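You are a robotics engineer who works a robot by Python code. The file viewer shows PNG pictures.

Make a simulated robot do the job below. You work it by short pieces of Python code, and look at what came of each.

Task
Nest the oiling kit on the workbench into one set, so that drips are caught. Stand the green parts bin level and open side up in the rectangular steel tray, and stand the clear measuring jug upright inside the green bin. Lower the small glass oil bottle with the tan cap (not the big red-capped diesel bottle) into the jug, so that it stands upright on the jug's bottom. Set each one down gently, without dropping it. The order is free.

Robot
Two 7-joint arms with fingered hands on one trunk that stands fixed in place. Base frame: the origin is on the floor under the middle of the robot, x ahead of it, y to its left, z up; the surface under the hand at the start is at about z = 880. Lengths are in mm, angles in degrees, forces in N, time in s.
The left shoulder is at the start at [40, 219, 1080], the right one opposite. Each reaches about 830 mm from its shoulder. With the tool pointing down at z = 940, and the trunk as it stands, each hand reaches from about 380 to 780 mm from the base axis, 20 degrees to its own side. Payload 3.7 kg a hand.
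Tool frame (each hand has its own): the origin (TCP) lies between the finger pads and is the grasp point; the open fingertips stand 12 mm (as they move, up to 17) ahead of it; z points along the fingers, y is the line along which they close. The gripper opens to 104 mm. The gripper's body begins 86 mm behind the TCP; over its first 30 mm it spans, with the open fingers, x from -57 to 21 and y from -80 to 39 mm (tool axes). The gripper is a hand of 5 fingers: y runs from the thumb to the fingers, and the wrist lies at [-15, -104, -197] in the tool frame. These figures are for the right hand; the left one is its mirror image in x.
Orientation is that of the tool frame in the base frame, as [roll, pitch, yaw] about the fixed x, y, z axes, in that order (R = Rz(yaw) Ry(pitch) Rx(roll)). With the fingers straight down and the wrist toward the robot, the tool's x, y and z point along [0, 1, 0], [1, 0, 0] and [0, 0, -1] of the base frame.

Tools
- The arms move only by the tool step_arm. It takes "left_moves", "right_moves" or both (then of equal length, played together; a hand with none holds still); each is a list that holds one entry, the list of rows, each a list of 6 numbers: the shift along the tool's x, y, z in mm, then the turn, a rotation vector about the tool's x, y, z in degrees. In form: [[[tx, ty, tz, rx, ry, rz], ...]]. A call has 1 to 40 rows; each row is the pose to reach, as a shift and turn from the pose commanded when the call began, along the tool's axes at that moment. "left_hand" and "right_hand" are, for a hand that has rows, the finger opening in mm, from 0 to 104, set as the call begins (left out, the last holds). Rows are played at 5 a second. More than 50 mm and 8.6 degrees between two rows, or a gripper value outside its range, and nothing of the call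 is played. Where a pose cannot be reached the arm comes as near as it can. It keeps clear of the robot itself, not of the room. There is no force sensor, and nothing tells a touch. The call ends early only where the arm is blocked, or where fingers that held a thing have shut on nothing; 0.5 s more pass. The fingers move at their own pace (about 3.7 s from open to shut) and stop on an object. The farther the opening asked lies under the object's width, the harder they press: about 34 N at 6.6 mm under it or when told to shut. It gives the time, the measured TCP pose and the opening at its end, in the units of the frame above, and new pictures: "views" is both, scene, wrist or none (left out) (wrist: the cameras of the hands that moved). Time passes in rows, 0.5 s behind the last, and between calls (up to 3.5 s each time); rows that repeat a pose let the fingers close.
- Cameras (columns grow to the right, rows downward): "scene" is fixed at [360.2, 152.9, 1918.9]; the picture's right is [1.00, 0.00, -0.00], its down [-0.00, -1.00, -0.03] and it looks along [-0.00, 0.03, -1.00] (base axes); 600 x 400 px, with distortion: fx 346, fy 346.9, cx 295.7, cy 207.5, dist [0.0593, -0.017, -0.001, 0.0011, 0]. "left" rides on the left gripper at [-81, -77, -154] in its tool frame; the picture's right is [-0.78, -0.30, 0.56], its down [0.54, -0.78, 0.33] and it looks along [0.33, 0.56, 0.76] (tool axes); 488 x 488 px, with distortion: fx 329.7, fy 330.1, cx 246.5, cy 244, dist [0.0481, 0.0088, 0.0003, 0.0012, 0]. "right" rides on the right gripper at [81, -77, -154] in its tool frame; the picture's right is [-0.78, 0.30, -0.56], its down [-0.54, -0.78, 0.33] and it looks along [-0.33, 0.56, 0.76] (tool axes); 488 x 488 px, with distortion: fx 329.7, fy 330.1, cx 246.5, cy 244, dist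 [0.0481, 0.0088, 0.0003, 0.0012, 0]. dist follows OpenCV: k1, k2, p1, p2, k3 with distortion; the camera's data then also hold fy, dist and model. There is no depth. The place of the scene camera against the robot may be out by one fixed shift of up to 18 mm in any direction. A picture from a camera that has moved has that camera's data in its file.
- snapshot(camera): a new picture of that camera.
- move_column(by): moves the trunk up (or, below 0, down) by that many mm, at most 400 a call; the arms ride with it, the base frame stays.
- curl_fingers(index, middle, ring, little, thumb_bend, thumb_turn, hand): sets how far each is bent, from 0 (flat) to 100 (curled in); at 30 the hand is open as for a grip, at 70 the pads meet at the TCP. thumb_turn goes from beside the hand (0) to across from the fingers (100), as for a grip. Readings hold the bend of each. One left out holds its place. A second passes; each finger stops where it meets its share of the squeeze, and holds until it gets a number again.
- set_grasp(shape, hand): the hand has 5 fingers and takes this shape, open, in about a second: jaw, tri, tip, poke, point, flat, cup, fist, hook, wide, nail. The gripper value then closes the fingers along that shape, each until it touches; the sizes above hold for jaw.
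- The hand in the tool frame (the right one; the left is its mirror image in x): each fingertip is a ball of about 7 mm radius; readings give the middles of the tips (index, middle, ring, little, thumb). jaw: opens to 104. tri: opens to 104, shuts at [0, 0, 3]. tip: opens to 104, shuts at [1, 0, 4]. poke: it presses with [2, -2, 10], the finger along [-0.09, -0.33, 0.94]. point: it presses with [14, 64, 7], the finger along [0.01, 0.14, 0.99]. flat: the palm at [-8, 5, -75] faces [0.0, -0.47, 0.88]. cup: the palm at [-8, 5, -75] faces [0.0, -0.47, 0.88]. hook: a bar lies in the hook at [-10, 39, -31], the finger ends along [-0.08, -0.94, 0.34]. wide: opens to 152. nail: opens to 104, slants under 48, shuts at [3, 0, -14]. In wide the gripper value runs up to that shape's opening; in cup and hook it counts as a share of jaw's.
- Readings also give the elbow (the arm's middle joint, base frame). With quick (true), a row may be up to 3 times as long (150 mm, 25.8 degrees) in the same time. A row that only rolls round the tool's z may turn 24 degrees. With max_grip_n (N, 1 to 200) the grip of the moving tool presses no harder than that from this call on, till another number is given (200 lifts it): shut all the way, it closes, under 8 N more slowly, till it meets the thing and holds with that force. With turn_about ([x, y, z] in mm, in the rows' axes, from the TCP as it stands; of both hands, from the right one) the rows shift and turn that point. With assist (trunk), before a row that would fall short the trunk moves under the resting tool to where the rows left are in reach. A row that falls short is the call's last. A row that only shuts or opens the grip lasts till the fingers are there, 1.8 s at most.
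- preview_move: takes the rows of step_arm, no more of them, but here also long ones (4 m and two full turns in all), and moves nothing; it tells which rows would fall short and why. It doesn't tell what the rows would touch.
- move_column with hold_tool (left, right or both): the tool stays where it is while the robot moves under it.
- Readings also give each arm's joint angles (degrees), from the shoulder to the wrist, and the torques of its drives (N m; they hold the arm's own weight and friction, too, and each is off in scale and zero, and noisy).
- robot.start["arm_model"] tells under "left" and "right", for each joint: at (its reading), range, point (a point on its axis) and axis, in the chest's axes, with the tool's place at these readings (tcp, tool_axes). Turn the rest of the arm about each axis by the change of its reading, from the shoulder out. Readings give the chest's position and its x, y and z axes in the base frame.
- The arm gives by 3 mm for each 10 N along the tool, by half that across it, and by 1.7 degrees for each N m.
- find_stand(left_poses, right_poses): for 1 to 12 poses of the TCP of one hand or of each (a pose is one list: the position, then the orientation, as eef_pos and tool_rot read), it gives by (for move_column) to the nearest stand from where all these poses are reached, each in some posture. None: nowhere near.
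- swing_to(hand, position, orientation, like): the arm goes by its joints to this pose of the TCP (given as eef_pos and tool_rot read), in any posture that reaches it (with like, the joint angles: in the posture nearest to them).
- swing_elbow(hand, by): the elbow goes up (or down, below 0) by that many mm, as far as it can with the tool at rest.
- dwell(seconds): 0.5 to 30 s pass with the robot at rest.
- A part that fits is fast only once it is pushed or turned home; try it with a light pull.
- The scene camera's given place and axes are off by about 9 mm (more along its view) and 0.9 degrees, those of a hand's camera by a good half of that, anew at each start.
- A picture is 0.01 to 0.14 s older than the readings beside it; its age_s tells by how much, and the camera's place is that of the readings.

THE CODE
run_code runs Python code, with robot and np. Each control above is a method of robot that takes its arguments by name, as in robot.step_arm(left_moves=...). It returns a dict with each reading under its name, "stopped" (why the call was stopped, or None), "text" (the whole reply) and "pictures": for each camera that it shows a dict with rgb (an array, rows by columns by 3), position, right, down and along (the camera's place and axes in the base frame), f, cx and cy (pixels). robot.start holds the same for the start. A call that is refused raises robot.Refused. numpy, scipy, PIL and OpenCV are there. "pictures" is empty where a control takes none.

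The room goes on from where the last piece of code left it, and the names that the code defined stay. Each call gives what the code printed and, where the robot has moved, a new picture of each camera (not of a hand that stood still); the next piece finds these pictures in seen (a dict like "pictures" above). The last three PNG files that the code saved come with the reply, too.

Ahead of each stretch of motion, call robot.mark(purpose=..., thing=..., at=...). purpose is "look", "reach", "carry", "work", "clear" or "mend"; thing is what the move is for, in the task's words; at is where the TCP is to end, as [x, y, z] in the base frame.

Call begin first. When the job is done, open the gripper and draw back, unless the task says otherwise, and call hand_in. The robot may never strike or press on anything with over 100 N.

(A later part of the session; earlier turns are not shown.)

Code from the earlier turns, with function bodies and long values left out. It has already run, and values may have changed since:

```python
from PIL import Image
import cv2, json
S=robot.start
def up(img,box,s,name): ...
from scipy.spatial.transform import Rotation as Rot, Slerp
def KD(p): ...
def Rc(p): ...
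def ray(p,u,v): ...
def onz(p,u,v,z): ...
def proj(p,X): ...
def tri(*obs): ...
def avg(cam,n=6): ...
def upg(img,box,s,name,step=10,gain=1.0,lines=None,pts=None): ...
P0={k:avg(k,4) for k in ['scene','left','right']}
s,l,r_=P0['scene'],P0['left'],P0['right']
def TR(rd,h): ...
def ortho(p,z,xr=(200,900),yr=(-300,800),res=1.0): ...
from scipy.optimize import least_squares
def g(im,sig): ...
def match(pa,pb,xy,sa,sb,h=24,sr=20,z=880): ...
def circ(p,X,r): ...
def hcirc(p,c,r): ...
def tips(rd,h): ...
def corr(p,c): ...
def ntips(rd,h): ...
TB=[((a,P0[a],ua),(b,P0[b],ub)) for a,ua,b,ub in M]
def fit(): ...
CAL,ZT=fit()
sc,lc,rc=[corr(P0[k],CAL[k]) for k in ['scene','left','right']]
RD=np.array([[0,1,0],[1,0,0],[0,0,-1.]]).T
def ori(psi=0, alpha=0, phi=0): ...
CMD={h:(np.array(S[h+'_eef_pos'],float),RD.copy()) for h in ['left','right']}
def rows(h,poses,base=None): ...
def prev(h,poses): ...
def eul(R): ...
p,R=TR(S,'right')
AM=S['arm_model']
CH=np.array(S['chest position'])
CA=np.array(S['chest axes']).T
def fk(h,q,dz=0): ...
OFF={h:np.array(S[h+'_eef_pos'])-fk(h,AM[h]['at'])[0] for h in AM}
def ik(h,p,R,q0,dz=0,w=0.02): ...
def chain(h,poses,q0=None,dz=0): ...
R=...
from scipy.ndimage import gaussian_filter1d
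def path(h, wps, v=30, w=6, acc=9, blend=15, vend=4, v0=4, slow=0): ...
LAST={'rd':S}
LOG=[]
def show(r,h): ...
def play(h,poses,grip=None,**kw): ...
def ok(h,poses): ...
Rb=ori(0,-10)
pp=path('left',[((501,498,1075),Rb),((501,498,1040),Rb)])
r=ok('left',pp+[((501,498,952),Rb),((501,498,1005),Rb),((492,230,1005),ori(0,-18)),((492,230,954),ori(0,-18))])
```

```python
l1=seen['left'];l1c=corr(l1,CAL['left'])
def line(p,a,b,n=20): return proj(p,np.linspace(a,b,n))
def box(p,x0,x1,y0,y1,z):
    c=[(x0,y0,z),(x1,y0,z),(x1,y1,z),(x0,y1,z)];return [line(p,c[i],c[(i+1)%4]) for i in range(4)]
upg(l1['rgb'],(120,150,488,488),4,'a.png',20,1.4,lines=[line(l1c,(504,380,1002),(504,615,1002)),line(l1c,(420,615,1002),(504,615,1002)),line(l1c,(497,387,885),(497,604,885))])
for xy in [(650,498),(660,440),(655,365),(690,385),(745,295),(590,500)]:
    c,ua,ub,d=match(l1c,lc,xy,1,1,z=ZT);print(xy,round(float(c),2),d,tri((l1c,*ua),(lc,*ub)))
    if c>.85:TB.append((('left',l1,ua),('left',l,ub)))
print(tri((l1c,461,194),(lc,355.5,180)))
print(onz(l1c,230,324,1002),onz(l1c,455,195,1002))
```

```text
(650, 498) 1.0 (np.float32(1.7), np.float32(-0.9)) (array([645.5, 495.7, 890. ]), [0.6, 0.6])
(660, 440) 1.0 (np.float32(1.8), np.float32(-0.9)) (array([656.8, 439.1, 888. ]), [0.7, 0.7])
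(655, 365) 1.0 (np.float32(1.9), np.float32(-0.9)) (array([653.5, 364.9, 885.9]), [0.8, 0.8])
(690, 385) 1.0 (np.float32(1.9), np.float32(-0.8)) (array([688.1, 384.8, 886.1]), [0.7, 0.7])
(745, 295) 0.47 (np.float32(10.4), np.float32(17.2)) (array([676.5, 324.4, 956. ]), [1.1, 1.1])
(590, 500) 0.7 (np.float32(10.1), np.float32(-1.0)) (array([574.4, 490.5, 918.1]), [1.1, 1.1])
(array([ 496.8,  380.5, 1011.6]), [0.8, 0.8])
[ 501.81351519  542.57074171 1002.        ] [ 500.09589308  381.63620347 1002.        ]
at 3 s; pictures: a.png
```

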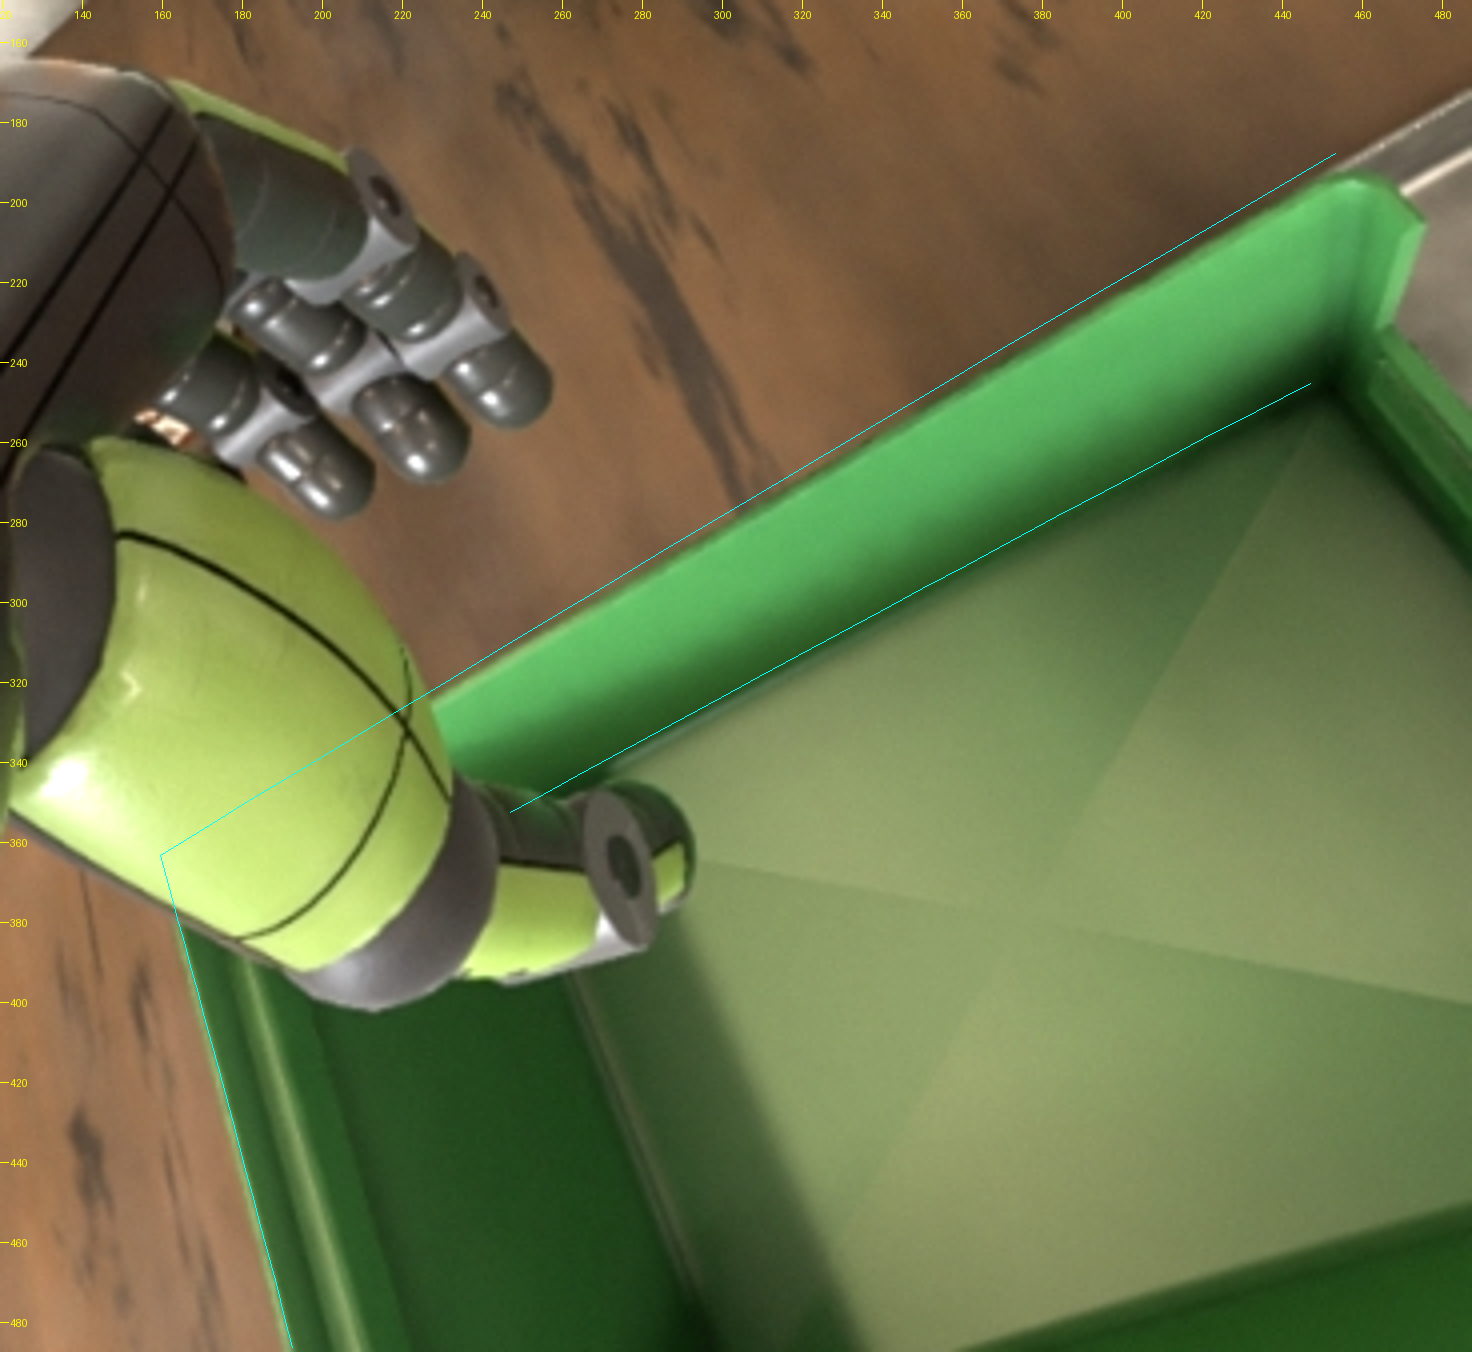

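```python
pp=path('left',[((501,498,953),Rb)],v=25)
r=play('left',pp,36,views='wrist');l2=r['pictures']['left']
Image.fromarray(l2['rgb']).resize((976,976),Image.BICUBIC).save('a.png')
r=play('left',[CMD['left']],0)
```

```text
t 4.6 stopped None
  eef_pos [501.3, 496.9, 955.0]
  tool_rot [-169.9, 0.1, 89.9]
  grip_width 36.6
  bend [57.0, 56.0, 56.0, 56.0, 56.0, 100.0]
  fingertips [[-6.1, 24.3, 3.8], [10.6, 24.4, 4.3], [26.9, 24.7, 0.5], [41.9, 26.5, -12.9], [-0.2, -26.2, 3.6]]
  joint angles [-35.6, 115.2, 29.1, 79.2, 110.6, -58.3, 2.3]
  joint torques [16.68, 8.43, 5.84, -0.94, -0.06, 0.2, 0.11]
  chest [1.5, 2.8, 1079.4]
  rows 6 err [ 0.3 -1.1  2. ]
t 6.9 stopped None
  eef_pos [499.6, 497.9, 953.7]
  tool_rot [-170.1, 0.0, 89.8]
  grip_width 5.2
  bend [71.0, 70.0, 70.0, 70.0, 70.0, 100.0]
  fingertips [[-5.0, 8.5, 0.9], [8.7, 8.2, 3.7], [28.7, 7.4, 0.4], [43.3, 9.4, -12.5], [-0.2, -3.8, 1.1]]
  joint angles [-35.6, 115.0, 29.2, 79.3, 110.6, -58.2, 1.9]
  joint torques [16.43, 8.86, 6.49, -0.83, 0.27, 0.34, 0.34]
  chest [1.3, 3.1, 1079.4]
  rows 1 err [-1.4 -0.1  0.7]
at 7 s; pictures: scene, left, a.png
```

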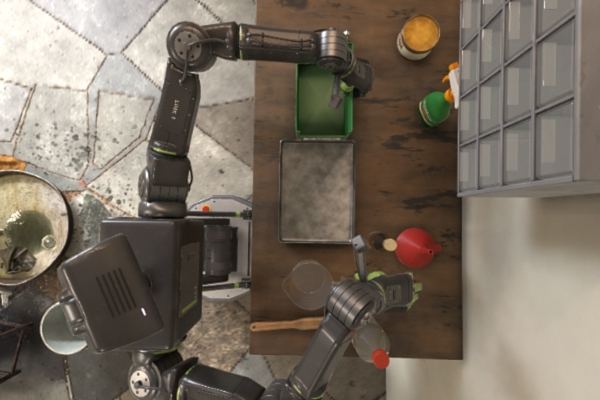

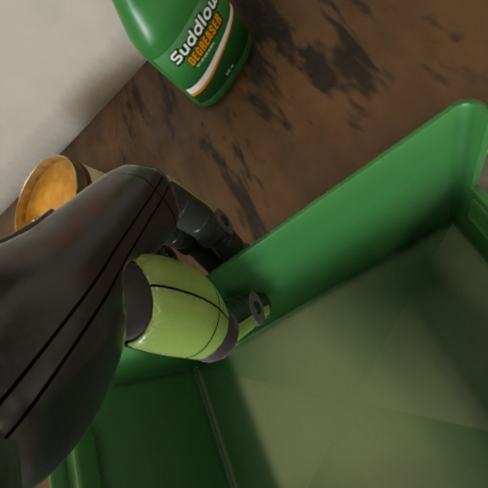

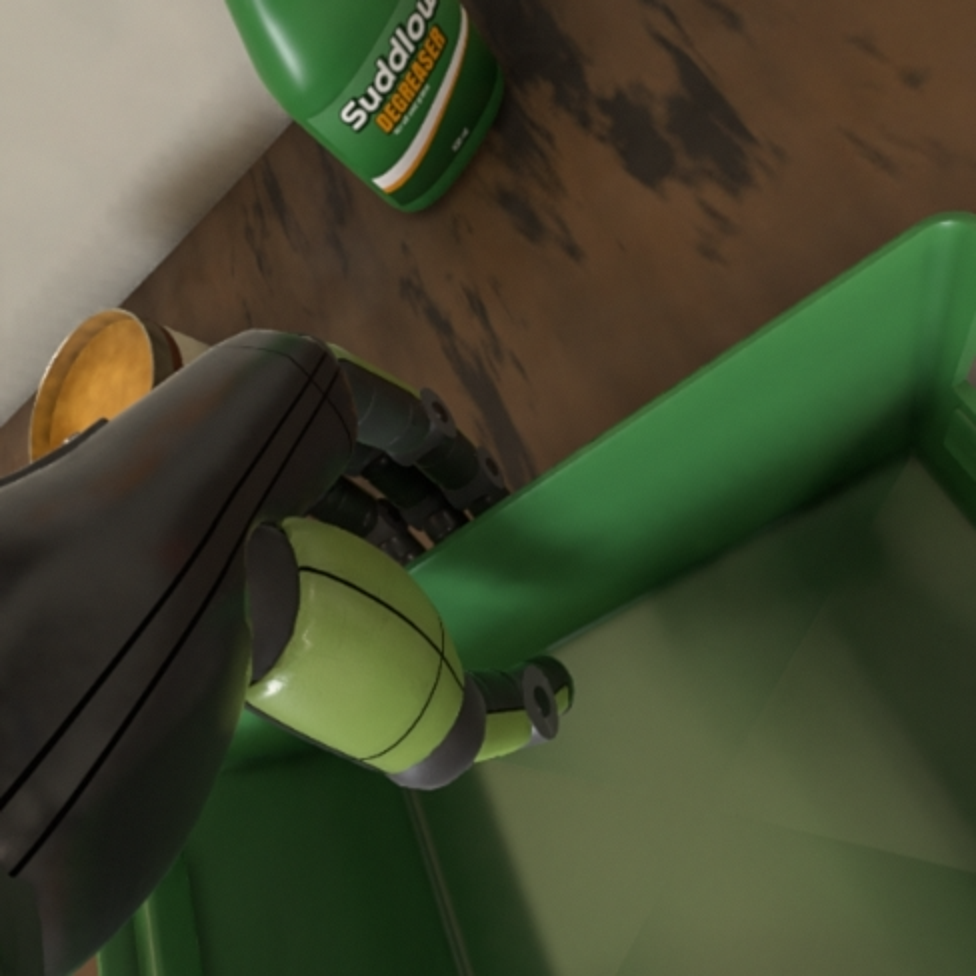

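```python
l3=seen['left'];s3=seen['scene'];rd3=LAST['rd']
robot.mark(purpose='carry',thing='green parts bin',at=[491,230,956])
r=play('left',path('left',[((500,501,1013),Rb)],v=14,acc=4,v0=3))
```

```text
t 8.9 stopped None
  eef_pos [497.9, 500.8, 1014.3]
  tool_rot [-170.1, 0.1, 89.8]
  grip_width 5.0
  bend [70.0, 70.0, 71.0, 70.0, 71.0, 100.0]
  fingertips [[-3.1, 9.8, 1.5], [11.1, 6.1, 3.0], [27.1, 2.1, -1.0], [43.3, 9.4, -12.5], [-2.3, -4.1, 2.2]]
  joint angles [-31.0, 117.7, 31.2, 74.7, 113.4, -66.1, -0.2]
  joint torques [17.47, 10.01, 6.71, -2.02, 0.01, 0.07, -0.01]
  chest [1.7, 3.1, 1079.4]
  rows 7 err [-2.1 -0.2  1.3]
at 9 s; pictures: scene, left
```

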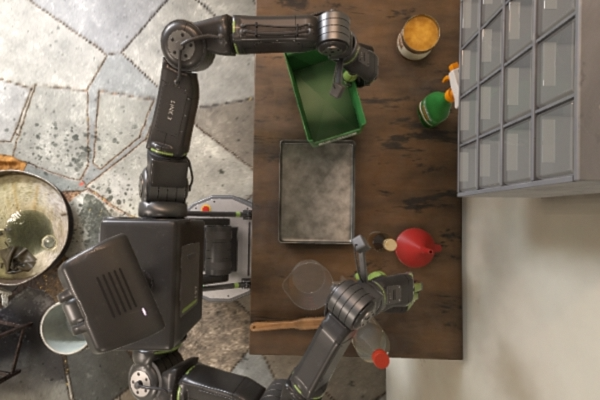

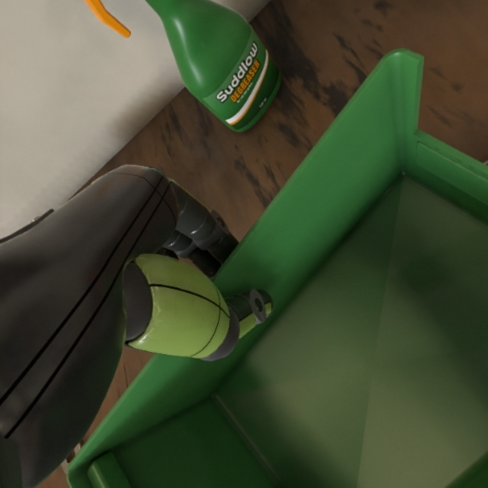

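```python
l4=avg('left',3);s4=avg('scene',4);rd4=LAST['rd']
upg(l4['rgb'],(40,20,488,488),3,'a.png',20,1.8)
upg(l3['rgb'],(40,20,488,488),3,'b.png',20,1.8)
upg(s4['rgb'],(270,25,390,165),9,'c.png',10,1.7)
```

```text
at 9 s; pictures: a.png, b.png, c.png
```

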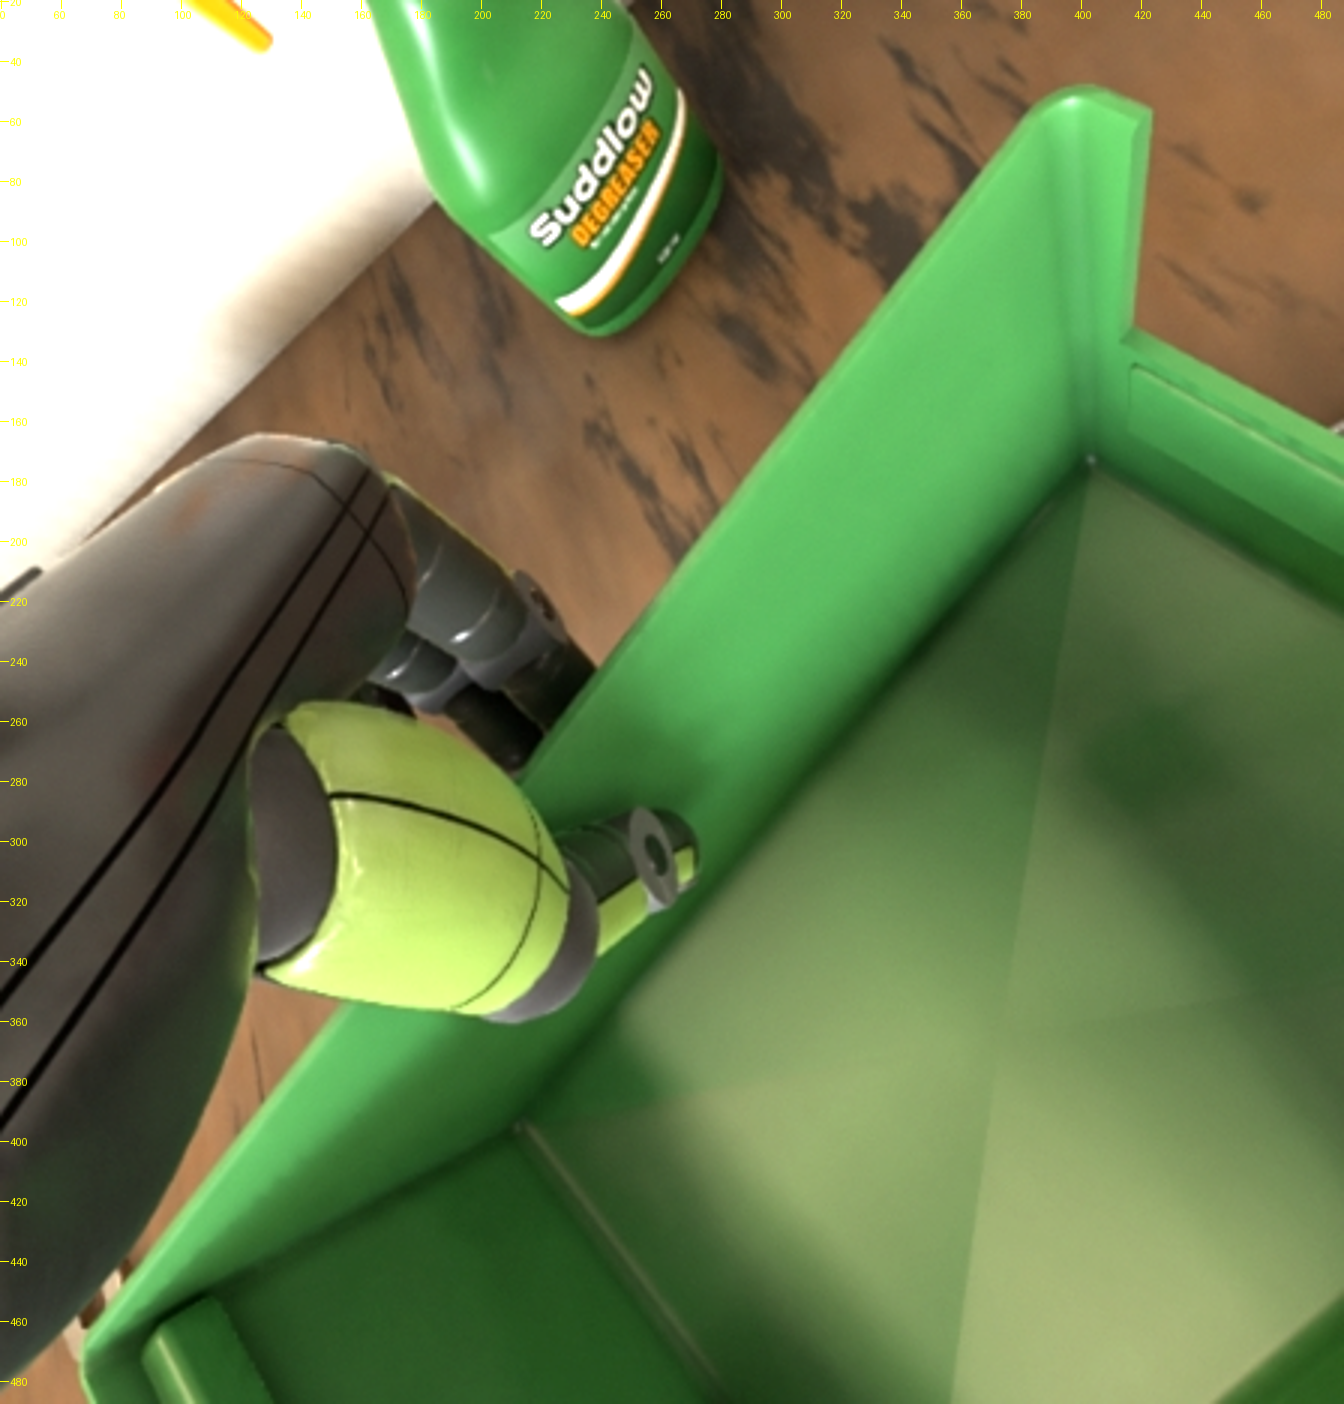

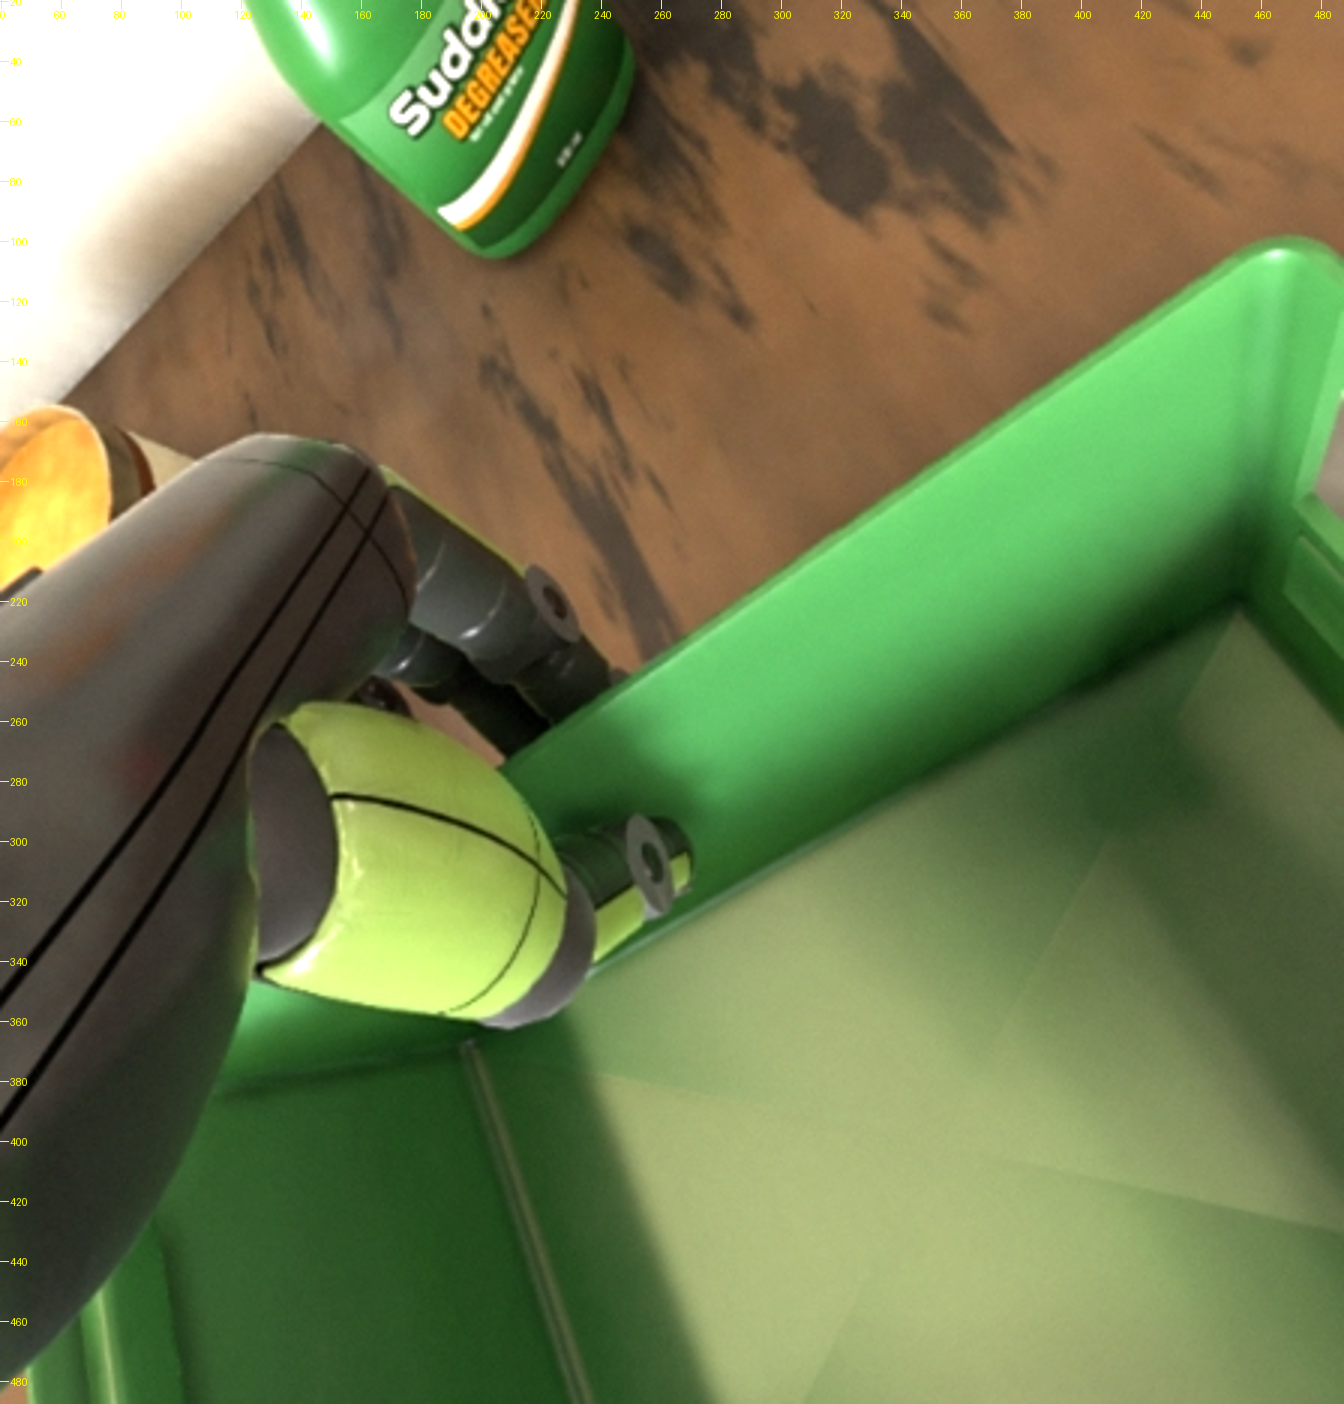

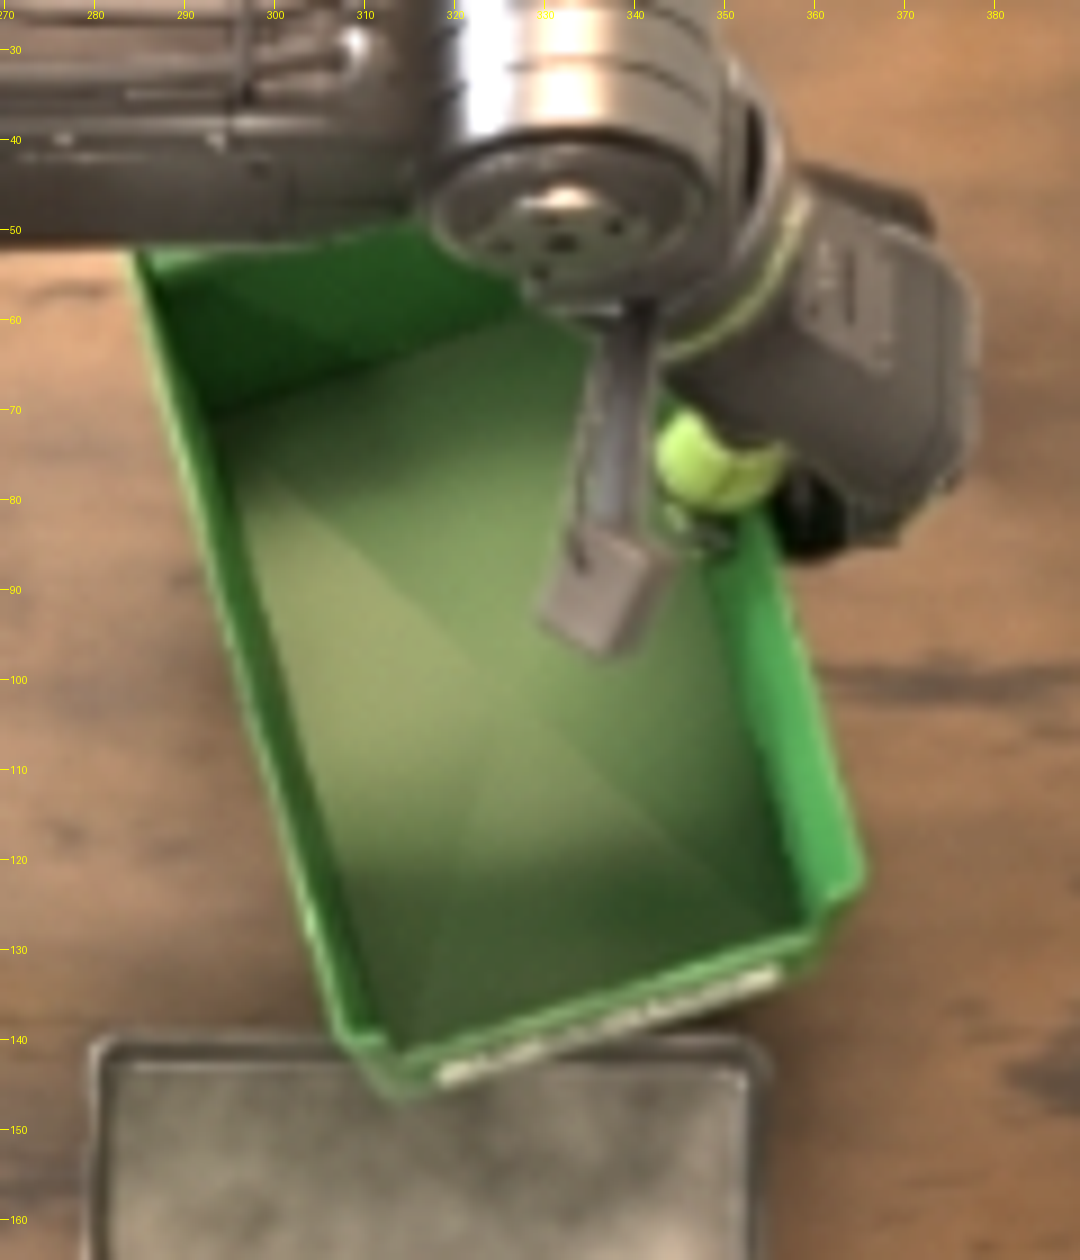

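```python
def edges(d):
    a,b,H,ai,bi=d;X=np.array([1,0,0.]);Y=np.array([0,1,0.])
    return {'Tfar':((a,0,H),Y),'Tnear':((-a,0,H),Y),'TnearI':((-a+3.5,0,H),Y),'Tfront':((0,-b,H),X),'Tback':((0,b,H),X),
     'Ffar':((ai,0,3),Y),'Fnear':((-ai,0,3),Y),'Ffront':((0,-bi,3),X),'Fback':((0,bi,3),X),'Bnear':((-ai-3.5,0,0),Y),'Cx':((0,0,3),X),'Cy':((0,0,3),Y)}
def eres(obs,pose,d):
    R=Rot.from_rotvec(pose[3:],degrees=True).as_matrix();E=edges(d);r=[]
    for p,sg,ob in obs:
        for k,pts in ob.items():
            a,u=E[k];a=R@np.array(a,float)+pose[:3];u=R@u
            n=np.cross(a-p['position'],u);n/=np.linalg.norm(n)
            r+=[ray(p,*q)[1]@n*p['f']/sg for q in pts]
    return r
rest=[(lc,1.2,{'Tfar':[(203,282),(351,180.5)],'TnearI':[(291,381),(444,308)],'Ffar':[(255,306),(380,229)],'Fback':[(253,315),(267,362)],'Cx':[(335,317)],'Cy':[(335,317)],'Tback':[(215,400),(218,413)],'Bnear':[(305,398),(455,333)],'Tfront':[(362,186),(447,304)]}),
 (l1c,1.2,{'Tfar':[(230,324),(448,196)],'Tback':[(162,376),(192,487)],'Ffar':[(275,342),(445,252)],'Fback':[(262,395),(293,474)],'Cx':[(377,379)],'Cy':[(377,379)],'TnearI':[(366,487),(487,449)],'Tfront':[(474,204)]}),
 (sc,.6,{'Tfar':[(352.7,50),(351.3,128)],'Tnear':[(294.3,72),(293.7,128)],'Tback':[(330,41.5),(350,41.6)],'Tfront':[(349,132),(296,131.5)],'Ffar':[(343.7,70),(343.3,130)],'Fnear':[(297.7,75),(297.4,128)]})]
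l4c=corr(l4,CAL['left']);l3c=corr(l3,CAL['left'])
held=[(l4c,1.2,{'Tfar':[(72,460),(155,353),(213,280),(238,242),(385,55)],'Ffar':[(215,392),(400,177)],'Ffront':[(410,178),(487,224)],'Fback':[(216,398),(279,480)],'Cx':[(371.5,364)],'Cy':[(371.5,364)],'TnearI':[(444,487),(487,453)],'Tfront':[(410,49),(423,55.5)],'Tback':[(67,478),(70,487)]}),
 (sc,.6,{'Tfar':[(357,89),(365.5,119)],'Tnear':[(283,53),(306.5,138)],'Tfront':[(310,141),(363,124.3)],'Fback':[(295,70.5),(326,60.5)],'Fnear':[(294.3,75),(311.5,135)],'Ffar':[(348,90),(357.5,124)]})]
grp=[(l3c,1.2,{'Tfar':[(207,274),(455,103)],'Ffar':[(240,342),(448,223)],'Ffront':[(457,226),(487,262)],'Fback':[(197,372),(233,485)],'Cx':[(353,402)],'Cy':[(353,402)],'Tback':[(49,476)],'Tfront':[(487,107)]})]
x0=np.r_[75,117,122,68,110, 428,497,882,0,0,0, 428,490,930,0,0,17, 428,497,882,0,0,0]
def res(x): return np.r_[eres(rest,x[5:11],x[:5]),eres(held,x[11:17],x[:5]),eres(grp,x[17:23],x[:5]),x[8:10]/.2,(x[7]-883)/2]
o=least_squares(res,x0,loss='soft_l1');x=o.x;BD=x[:5]
print('dims',x[:5].round(1),'\nrest',x[5:11].round(1),'\nheld',x[11:17].round(1),'\ngripped',x[17:].round(1),'rms',o.fun.std())
Bp=x[11:14];BR=Rot.from_rotvec(x[14:17],degrees=True).as_matrix();Brest=x[5:11]
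print('euler',np.round(eul(BR),1),'corners',[(BR@[sx*72,sy*114,0]+Bp).round().tolist() for sx in(-1,1) for sy in(-1,1)])
hp,hR=TR(rd4,'left');relp=hR.T@(Bp-hp);relR=hR.T@BR
Rt=relR.T;pt=np.array([418.5,229.5,885])-Rt@relp
print(pt,np.round(eul(Rt),1))
chain('left',[(pt+[0,130,60],Rt),(pt+[0,0,60],Rt),(pt,Rt)],rd4['left_joint angles'])
ok('left',[(pt+[0,130,60],Rt),(pt+[0,0,60],Rt),(pt,Rt)])
```

```text
dims [ 73.  118.6 123.1  66.8 110.3] 
rest [ 4.287e+02  4.963e+02  8.795e+02 -1.000e-01  0.000e+00 -1.000e-01] 
held [ 4.428e+02  4.794e+02  9.327e+02 -3.000e-01 -6.500e+00  1.820e+01] 
gripped [ 4.302e+02  4.958e+02  8.810e+02 -3.000e-01  7.000e-01  2.000e-01] rms 11.974766285426663
euler [-1.3 -6.4 18.3] corners [[410.0, 349.0, 927.0], [339.0, 565.0, 922.0], [546.0, 394.0, 943.0], [475.0, 610.0, 938.0]]
[486.22949429 230.6702414  959.63904515] [-163.6    0.8   71.6]
   (486, 361, 1020) [-34, 127, 37, 87, 121, -68, 0] err 0.0 margin 20 j2 elb [164, 467, 1236] wr [448, 391, 1239]
   (486, 231, 1020) [-45, 134, 56, 95, 112, -69, 23] err 0.0 margin 13 j2 elb [212, 436, 1236] wr [448, 261, 1239]
   (486, 231, 960) [-51, 132, 54, 100, 106, -63, 27] err 0.0 margin 15 j2 elb [221, 444, 1213] wr [448, 261, 1179]
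every row is in reach
at 9 s; pictures: scene
```

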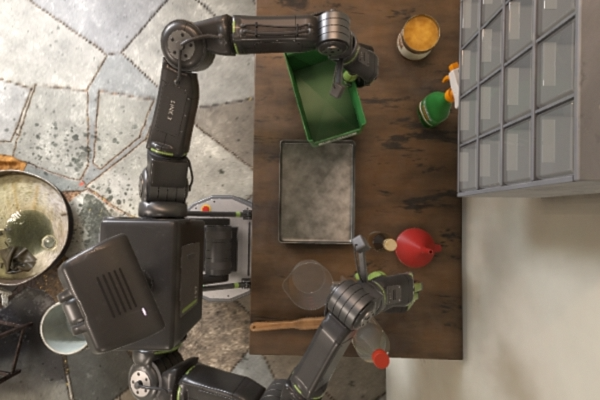

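```python
names=[(i,k,q) for i,(p,sg,ob) in enumerate(rest+held+grp) for k,pts in ob.items() for q in pts]
for n,v in zip(names,o.fun):
    if abs(v)>1.5: print(n,round(v,1))
```

```text
(0, 'Tfar', (203, 282)) 1.5
(0, 'Tfar', (351, 180.5)) 2.8
(0, 'Ffar', (380, 229)) 3.1
(0, 'Fback', (253, 315)) 1.7
(0, 'Cx', (335, 317)) 2.8
(1, 'Ffar', (275, 342)) -1.7
(1, 'Ffar', (445, 252)) -1.7
(1, 'Cy', (377, 379)) -2.1
(1, 'TnearI', (366, 487)) 35.4
(1, 'TnearI', (487, 449)) 38.6
(2, 'Tnear', (294.3, 72)) -2.3
(2, 'Tnear', (293.7, 128)) -2.2
(2, 'Ffar', (343.3, 130)) 1.5
(3, 'Tfar', (238, 242)) 2.1
(3, 'TnearI', (444, 487)) 70.2
(3, 'TnearI', (487, 453)) 71.7
(4, 'Tfar', (365.5, 119)) -2.5
(4, 'Tnear', (306.5, 138)) -5.7
(4, 'Tfront', (310, 141)) -1.6
(4, 'Fback', (295, 70.5)) -2.4
(4, 'Fnear', (294.3, 75)) 2.2
(4, 'Ffar', (357.5, 124)) -2.1
at 9 s; pictures: none, as the robot has not moved
```

```python
for lx in (l3,l4):
    lxc=corr(lx,CAL['left'])
    for xy in [(640,495),(660,440),(655,365),(690,385),(670,325)]:
        c,ua,ub,d=match(lxc,lc,xy,1,1,z=ZT);print(xy,round(float(c),2),np.round(d,1))
        if c>.9:TB.append((('left',lx,ua),('left',l,ub)))
CAL,ZT=fit()
sc,lc,rc=[corr(P0[k],CAL[k]) for k in ['scene','left','right']]
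l1c,l3c,l4c=[corr(q,CAL['left']) for q in (l1,l3,l4)]
for ob in (rest[1][2],held[0][2]): ob['Fnear']=ob.pop('TnearI')
rest=[(p,)+o_[1:] for p,o_ in zip((lc,l1c,sc),rest)];held=[(p,)+o_[1:] for p,o_ in zip((l4c,sc),held)];grp=[(l3c,)+grp[0][1:]]
def res(x): return np.r_[eres(rest,x[5:11],x[:5]),eres(held,x[11:17],x[:5]),eres(grp,x[17:23],x[:5]),x[8:10]/.2,(x[7]-ZT)/2]
o=least_squares(res,x0,loss='soft_l1');x=o.x;BD=x[:5]
np.set_printoptions(suppress=True)
print('dims',x[:5].round(1),'\nrest',x[5:11].round(1),'\nheld',x[11:17].round(1),'\ngripped',x[17:].round(1),'rms',o.fun.std())
Bp=x[11:14];BR=Rot.from_rotvec(x[14:17],degrees=True).as_matrix();Brest=x[5:11];Bgr=x[17:]
print('euler',np.round(eul(BR),1),'corners',[(BR@[sx*72,sy*114,0]+Bp).round().tolist() for sx in(-1,1) for sy in(-1,1)])
hp,hR=TR(rd4,'left');relp=hR.T@(Bp-hp);relR=hR.T@BR
Rt=relR.T;pt=np.array([418.5,229.5,Bgr[2]+2])-Rt@relp
print(pt,np.round(eul(Rt),1))
print('tray',[onz(sc,*q,911).round(1).tolist() for q in [(279,139.3),(355,139.7),(354.3,243.5),(277.7,242.5)]])
```

```text
(640, 495) 0.98 [ 1.  -0.4]
(660, 440) 0.98 [ 0.4 -0.6]
(655, 365) 0.97 [ 0.4 -0.6]
(690, 385) 0.96 [ 1.  -0.8]
(670, 325) 0.35 [-10.3   6.1]
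(640, 495) 0.93 [ 1.2 -2.1]
(660, 440) 0.92 [ 2.1 -2.2]
(655, 365) 0.47 [ 0.5 -2.4]
(690, 385) 0.98 [ 1.4 -2.4]
(670, 325) 0.52 [-1.5 -2.8]
[ 7.13  0.56  7.04  0.07 -0.25 -0.85  0.04  3.74 -2.45 -0.45 -0.5  -0.26
  0.81 -0.84  1.53 -0.13 -0.18 -0.07  5.3 ] 17.719563683314085
[4.18 3.96 3.05 0.24 0.24 0.17 0.61 0.6  1.28 0.07 0.07 0.15 1.14 1.26
 1.64 0.28 0.25 0.21 1.84]
dims [ 74.3 116.9 122.8  66.8 109.3] 
rest [425.7 493.9 885.8  -0.1  -0.    0.3] 
held [440.5 477.  937.8  -0.7  -7.3  18.1] 
gripped [428.7 493.5 884.8   0.1   0.    0.4] rms 0.9663372061802106
euler [-1.8 -7.1 18.3] corners [[408.0, 346.0, 932.0], [337.0, 563.0, 925.0], [544.0, 391.0, 950.0], [473.0, 608.0, 943.0]]
[489.49055346 231.9182557  955.21184329] [-162.8    0.6   71.7]
tray [[307.1, 378.6, 911.0], [527.2, 379.9, 911.0], [528.5, 81.0, 911.0], [308.2, 80.2, 911.0]]
at 9 s; pictures: none, as the robot has not moved
```

```python
pp=path('left',[((493,400,1020),Rt),((490,232,1020),Rt),((490,232,985),Rt)],v=24,w=3.5,acc=4,v0=3,vend=3,blend=14)
ok('left',pp)
r=play('left',pp)
l5=avg('left',3);s5=avg('scene',4);rd5=r
def binlines(p,pos,R,d):
    a,b,H,ai,bi=d;L=[]
    for (u,v,z) in [(a,b,H),(ai,bi,3)]:
        c=[R@np.array(q)+pos for q in [(-u,-v,z),(u,-v,z),(u,v,z),(-u,v,z)]]
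        for i in range(4):
            X=np.linspace(c[i],c[(i+1)%4],30);cc=(X-p['position'])@Rc(p);X=X[cc[:,2]>0.55*np.linalg.norm(cc,axis=1)]
            if len(X)>1:L.append(proj(p,X))
    return L
hp,hR=TR(rd5,'left');bp,bR=hR@relp+hp,hR@relR;print(bp,eul(bR))
l5c=corr(l5,CAL['left'])
upg(l5['rgb'],(40,20,488,488),3,'a.png',20,1.8,lines=binlines(l5c,bp,bR,BD))
upg(s5['rgb'],(265,125,385,255),9,'c.png',10,1.7,lines=binlines(sc,bp,bR,BD))
```

```text
every row is in reach
t 13.1 stopped None
  eef_pos [489.4, 232.6, 985.8]
  tool_rot [-162.9, 0.9, 71.6]
  grip_width 4.0
  bend [71.0, 71.0, 72.0, 70.0, 71.0, 100.0]
  fingertips [[-7.8, 7.4, 0.4], [12.9, 5.5, 3.1], [26.3, 3.2, -2.0], [43.3, 9.4, -12.5], [-0.5, -4.6, 2.5]]
  joint angles [-40.4, 138.1, 42.5, 97.5, 117.4, -58.9, 20.9]
  joint torques [21.1, 3.79, 5.7, -2.6, 0.01, 0.1, 0.18]
  chest [2.6, 2.2, 1077.9]
  rows 19 err [-0.6  0.6  0.8]
[418.44493073 229.91885334 917.3851303 ] [-0.31744007514851147, -0.033476493867500415, -0.09364338288925253]
at 13 s; pictures: scene, left, a.png, c.png
```

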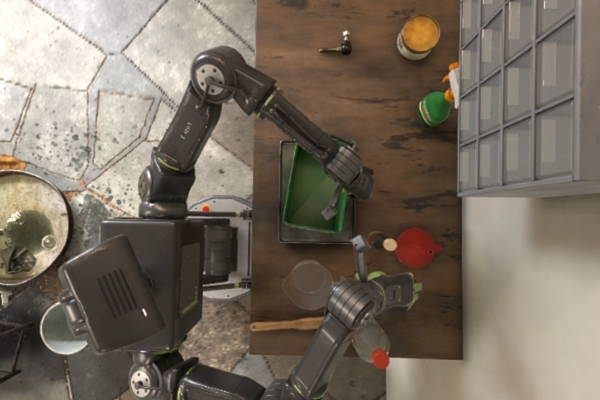

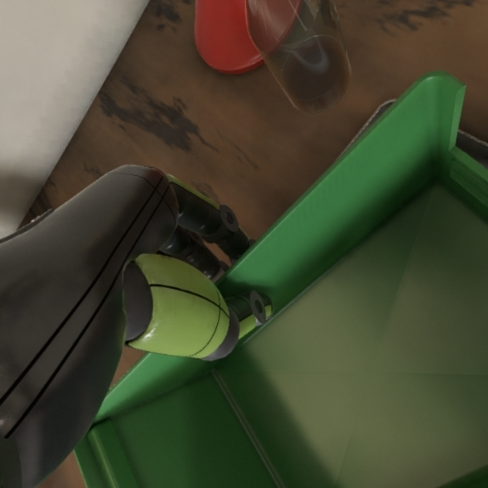

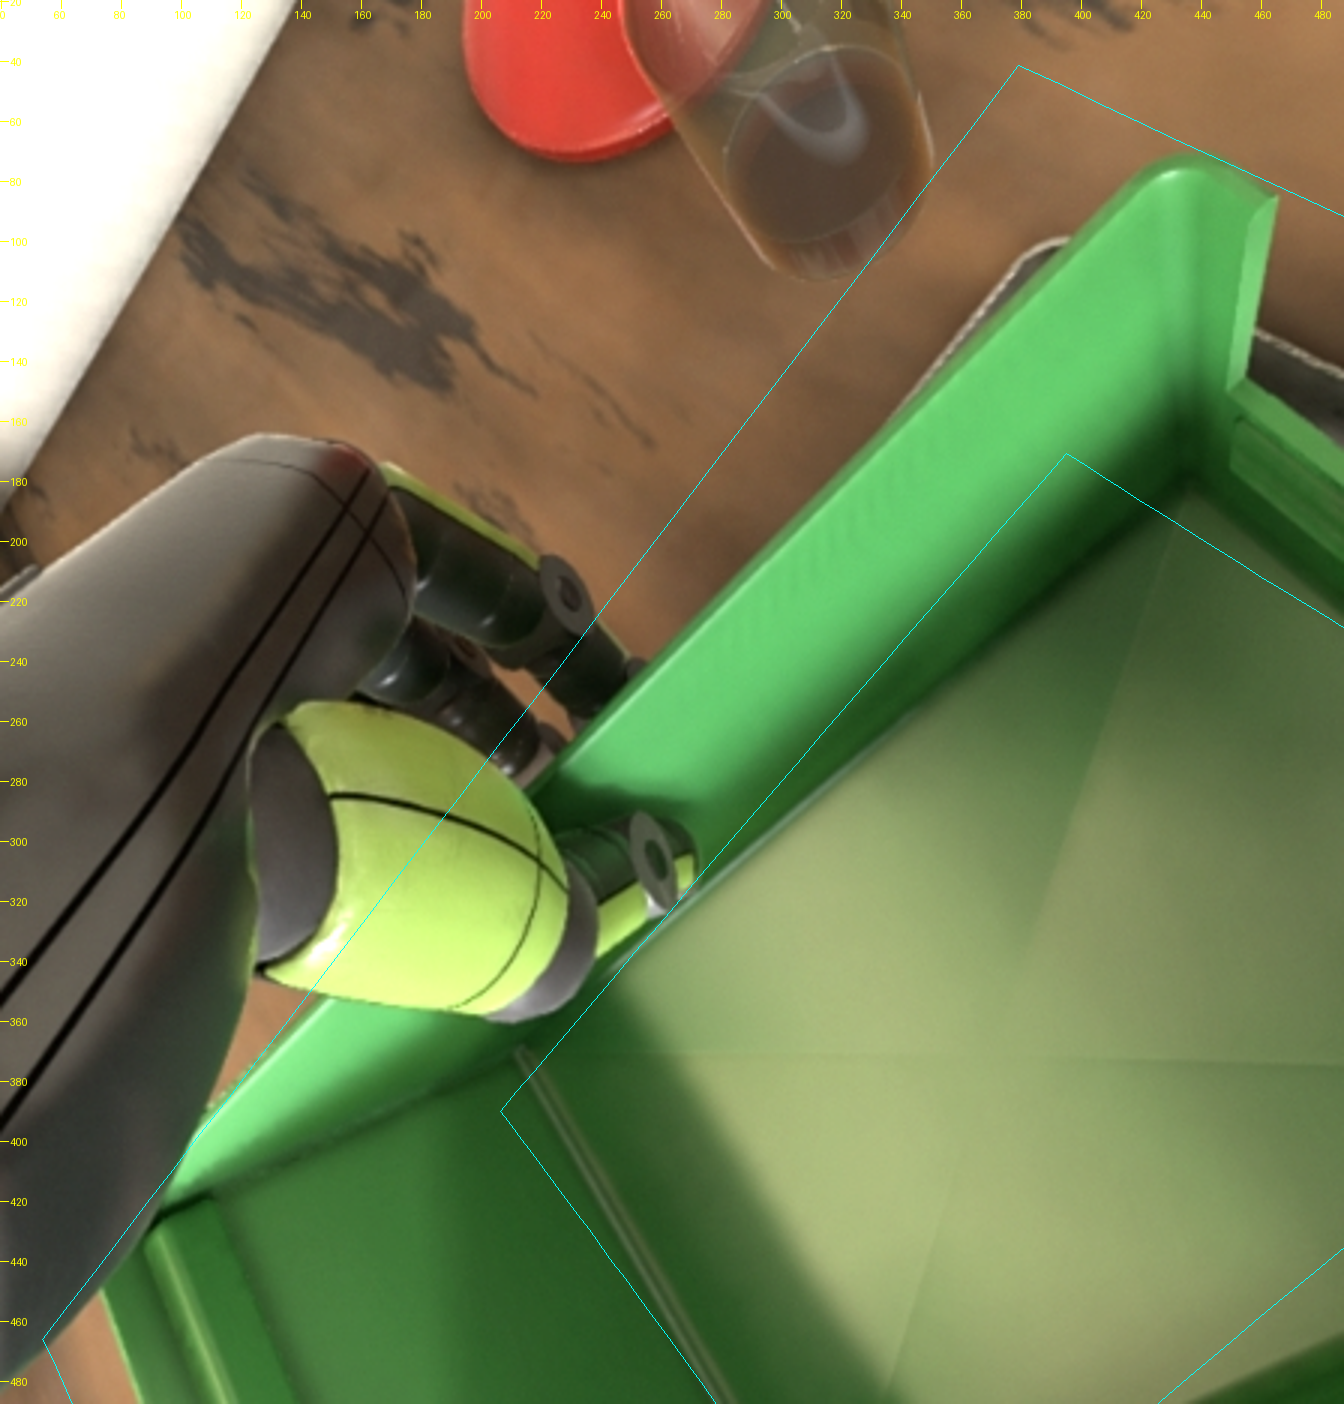

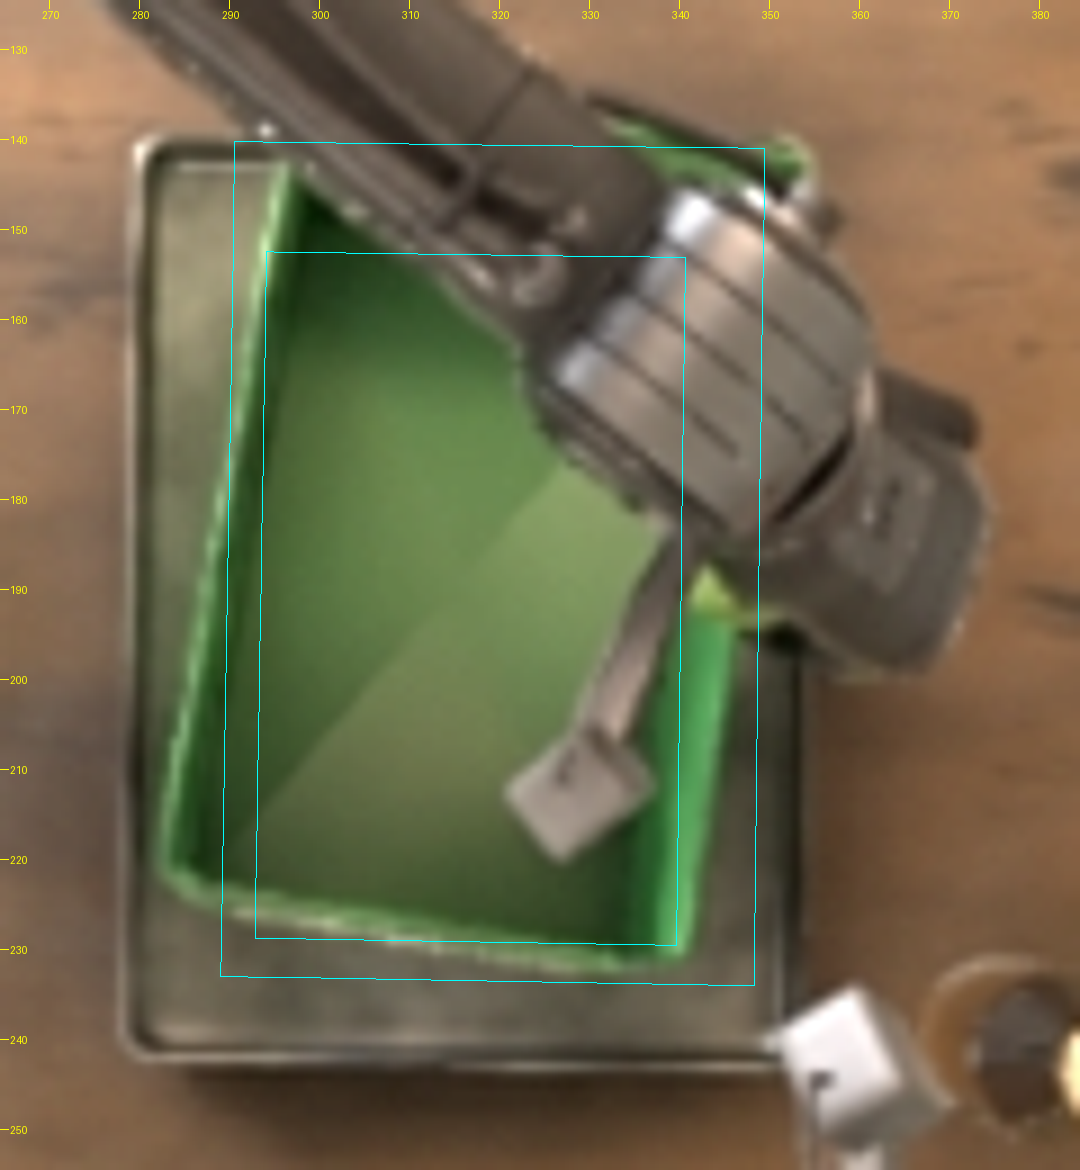

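```python
for nm,p,rd in [('l',l,S),('l3',l3,rd3),('l4',l4,rd4),('l5',l5,rd5),('seen',seen['left'],rd5)]:
    hp,hR=TR(rd,'left');print(nm,(hR.T@(p['position']-hp)).round(1),(hR.T@p['along']).round(4),(hR.T@p['right']).round(4))
l5b=seen['left'];l5bc=corr(l5b,CAL['left'])
upg(l4['rgb'],(40,20,488,488),3,'b.png',20,1.8,lines=binlines(l4c,Bp,BR,BD))
h5=[(l5c,1.2,{'Tfar':[(110,387),(147,352),(218,282),(255,240),(415,80)],'Ffar':[(243,343),(340,262),(430,187)],'Ffront':[(440,186),(487,224)],'Fback':[(214,372),(283,487)],'Cx':[(371.5,371.5)],'Cy':[(371.5,371.5)],'Fnear':[(437,487),(487,464)],'Tfront':[(446,73.5),(465,85)],'Tback':[(73,450),(86,487)]}),
 (sc,.6,{'Tfar':[(346,196),(341,228)],'Tnear':[(294.8,146),(282.3,219)],'Tfront':[(339,231)],'Tback':[(352,140)],'Fnear':[(298,155),(288,218)]})]
o=least_squares(lambda x:eres(h5,x,BD),[418,230,917,0,0,-8.],loss='soft_l1');print(o.x.round(1),o.fun.round(1))
B5p=o.x[:3];B5R=Rot.from_rotvec(o.x[3:],degrees=True).as_matrix()
print('corners',[(B5R@[sx*72,sy*114,0]+B5p).round().tolist() for sx in(-1,1) for sy in(-1,1)])
upg(l5b['rgb'],(40,20,488,488),3,'a.png',20,1.8,lines=binlines(l5bc,B5p,B5R,BD))
```

```text
l [ -80.   -75.5 -153.9] [0.3338 0.5568 0.7605] [-0.7755 -0.2963  0.5575]
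l3 [ -80.3  -74.5 -155.8] [0.3335 0.5548 0.7623] [-0.7754 -0.2987  0.5565]
l4 [ -78.9  -74.6 -155.8] [0.3364 0.5534 0.7619] [-0.7761 -0.2954  0.5572]
l5 [ -81.7  -78.7 -153.8] [0.3327 0.5548 0.7626] [-0.7768 -0.2974  0.5552]
seen [ -81.7  -78.7 -153.8] [0.3327 0.5548 0.7626] [-0.7768 -0.2974  0.5552]
[411.9 232.1 915.9  -5.    0.8  -8.7] [ 0.5 -0.8 -2.   0.6 -0.1  0.5 -1.1 -1.7 -0.5  0.2 -0.4  0.9  0.8 -0.8
  0.3  0.3 -0.1  0.6 -0.3 -0.4  1.   0.8  1.1  1.2 -2.9 -3.3  1.8  3. ]
corners [[324.0, 131.0, 927.0], [358.0, 355.0, 906.0], [466.0, 109.0, 925.0], [500.0, 333.0, 905.0]]
at 13 s; pictures: b.png, a.png
```

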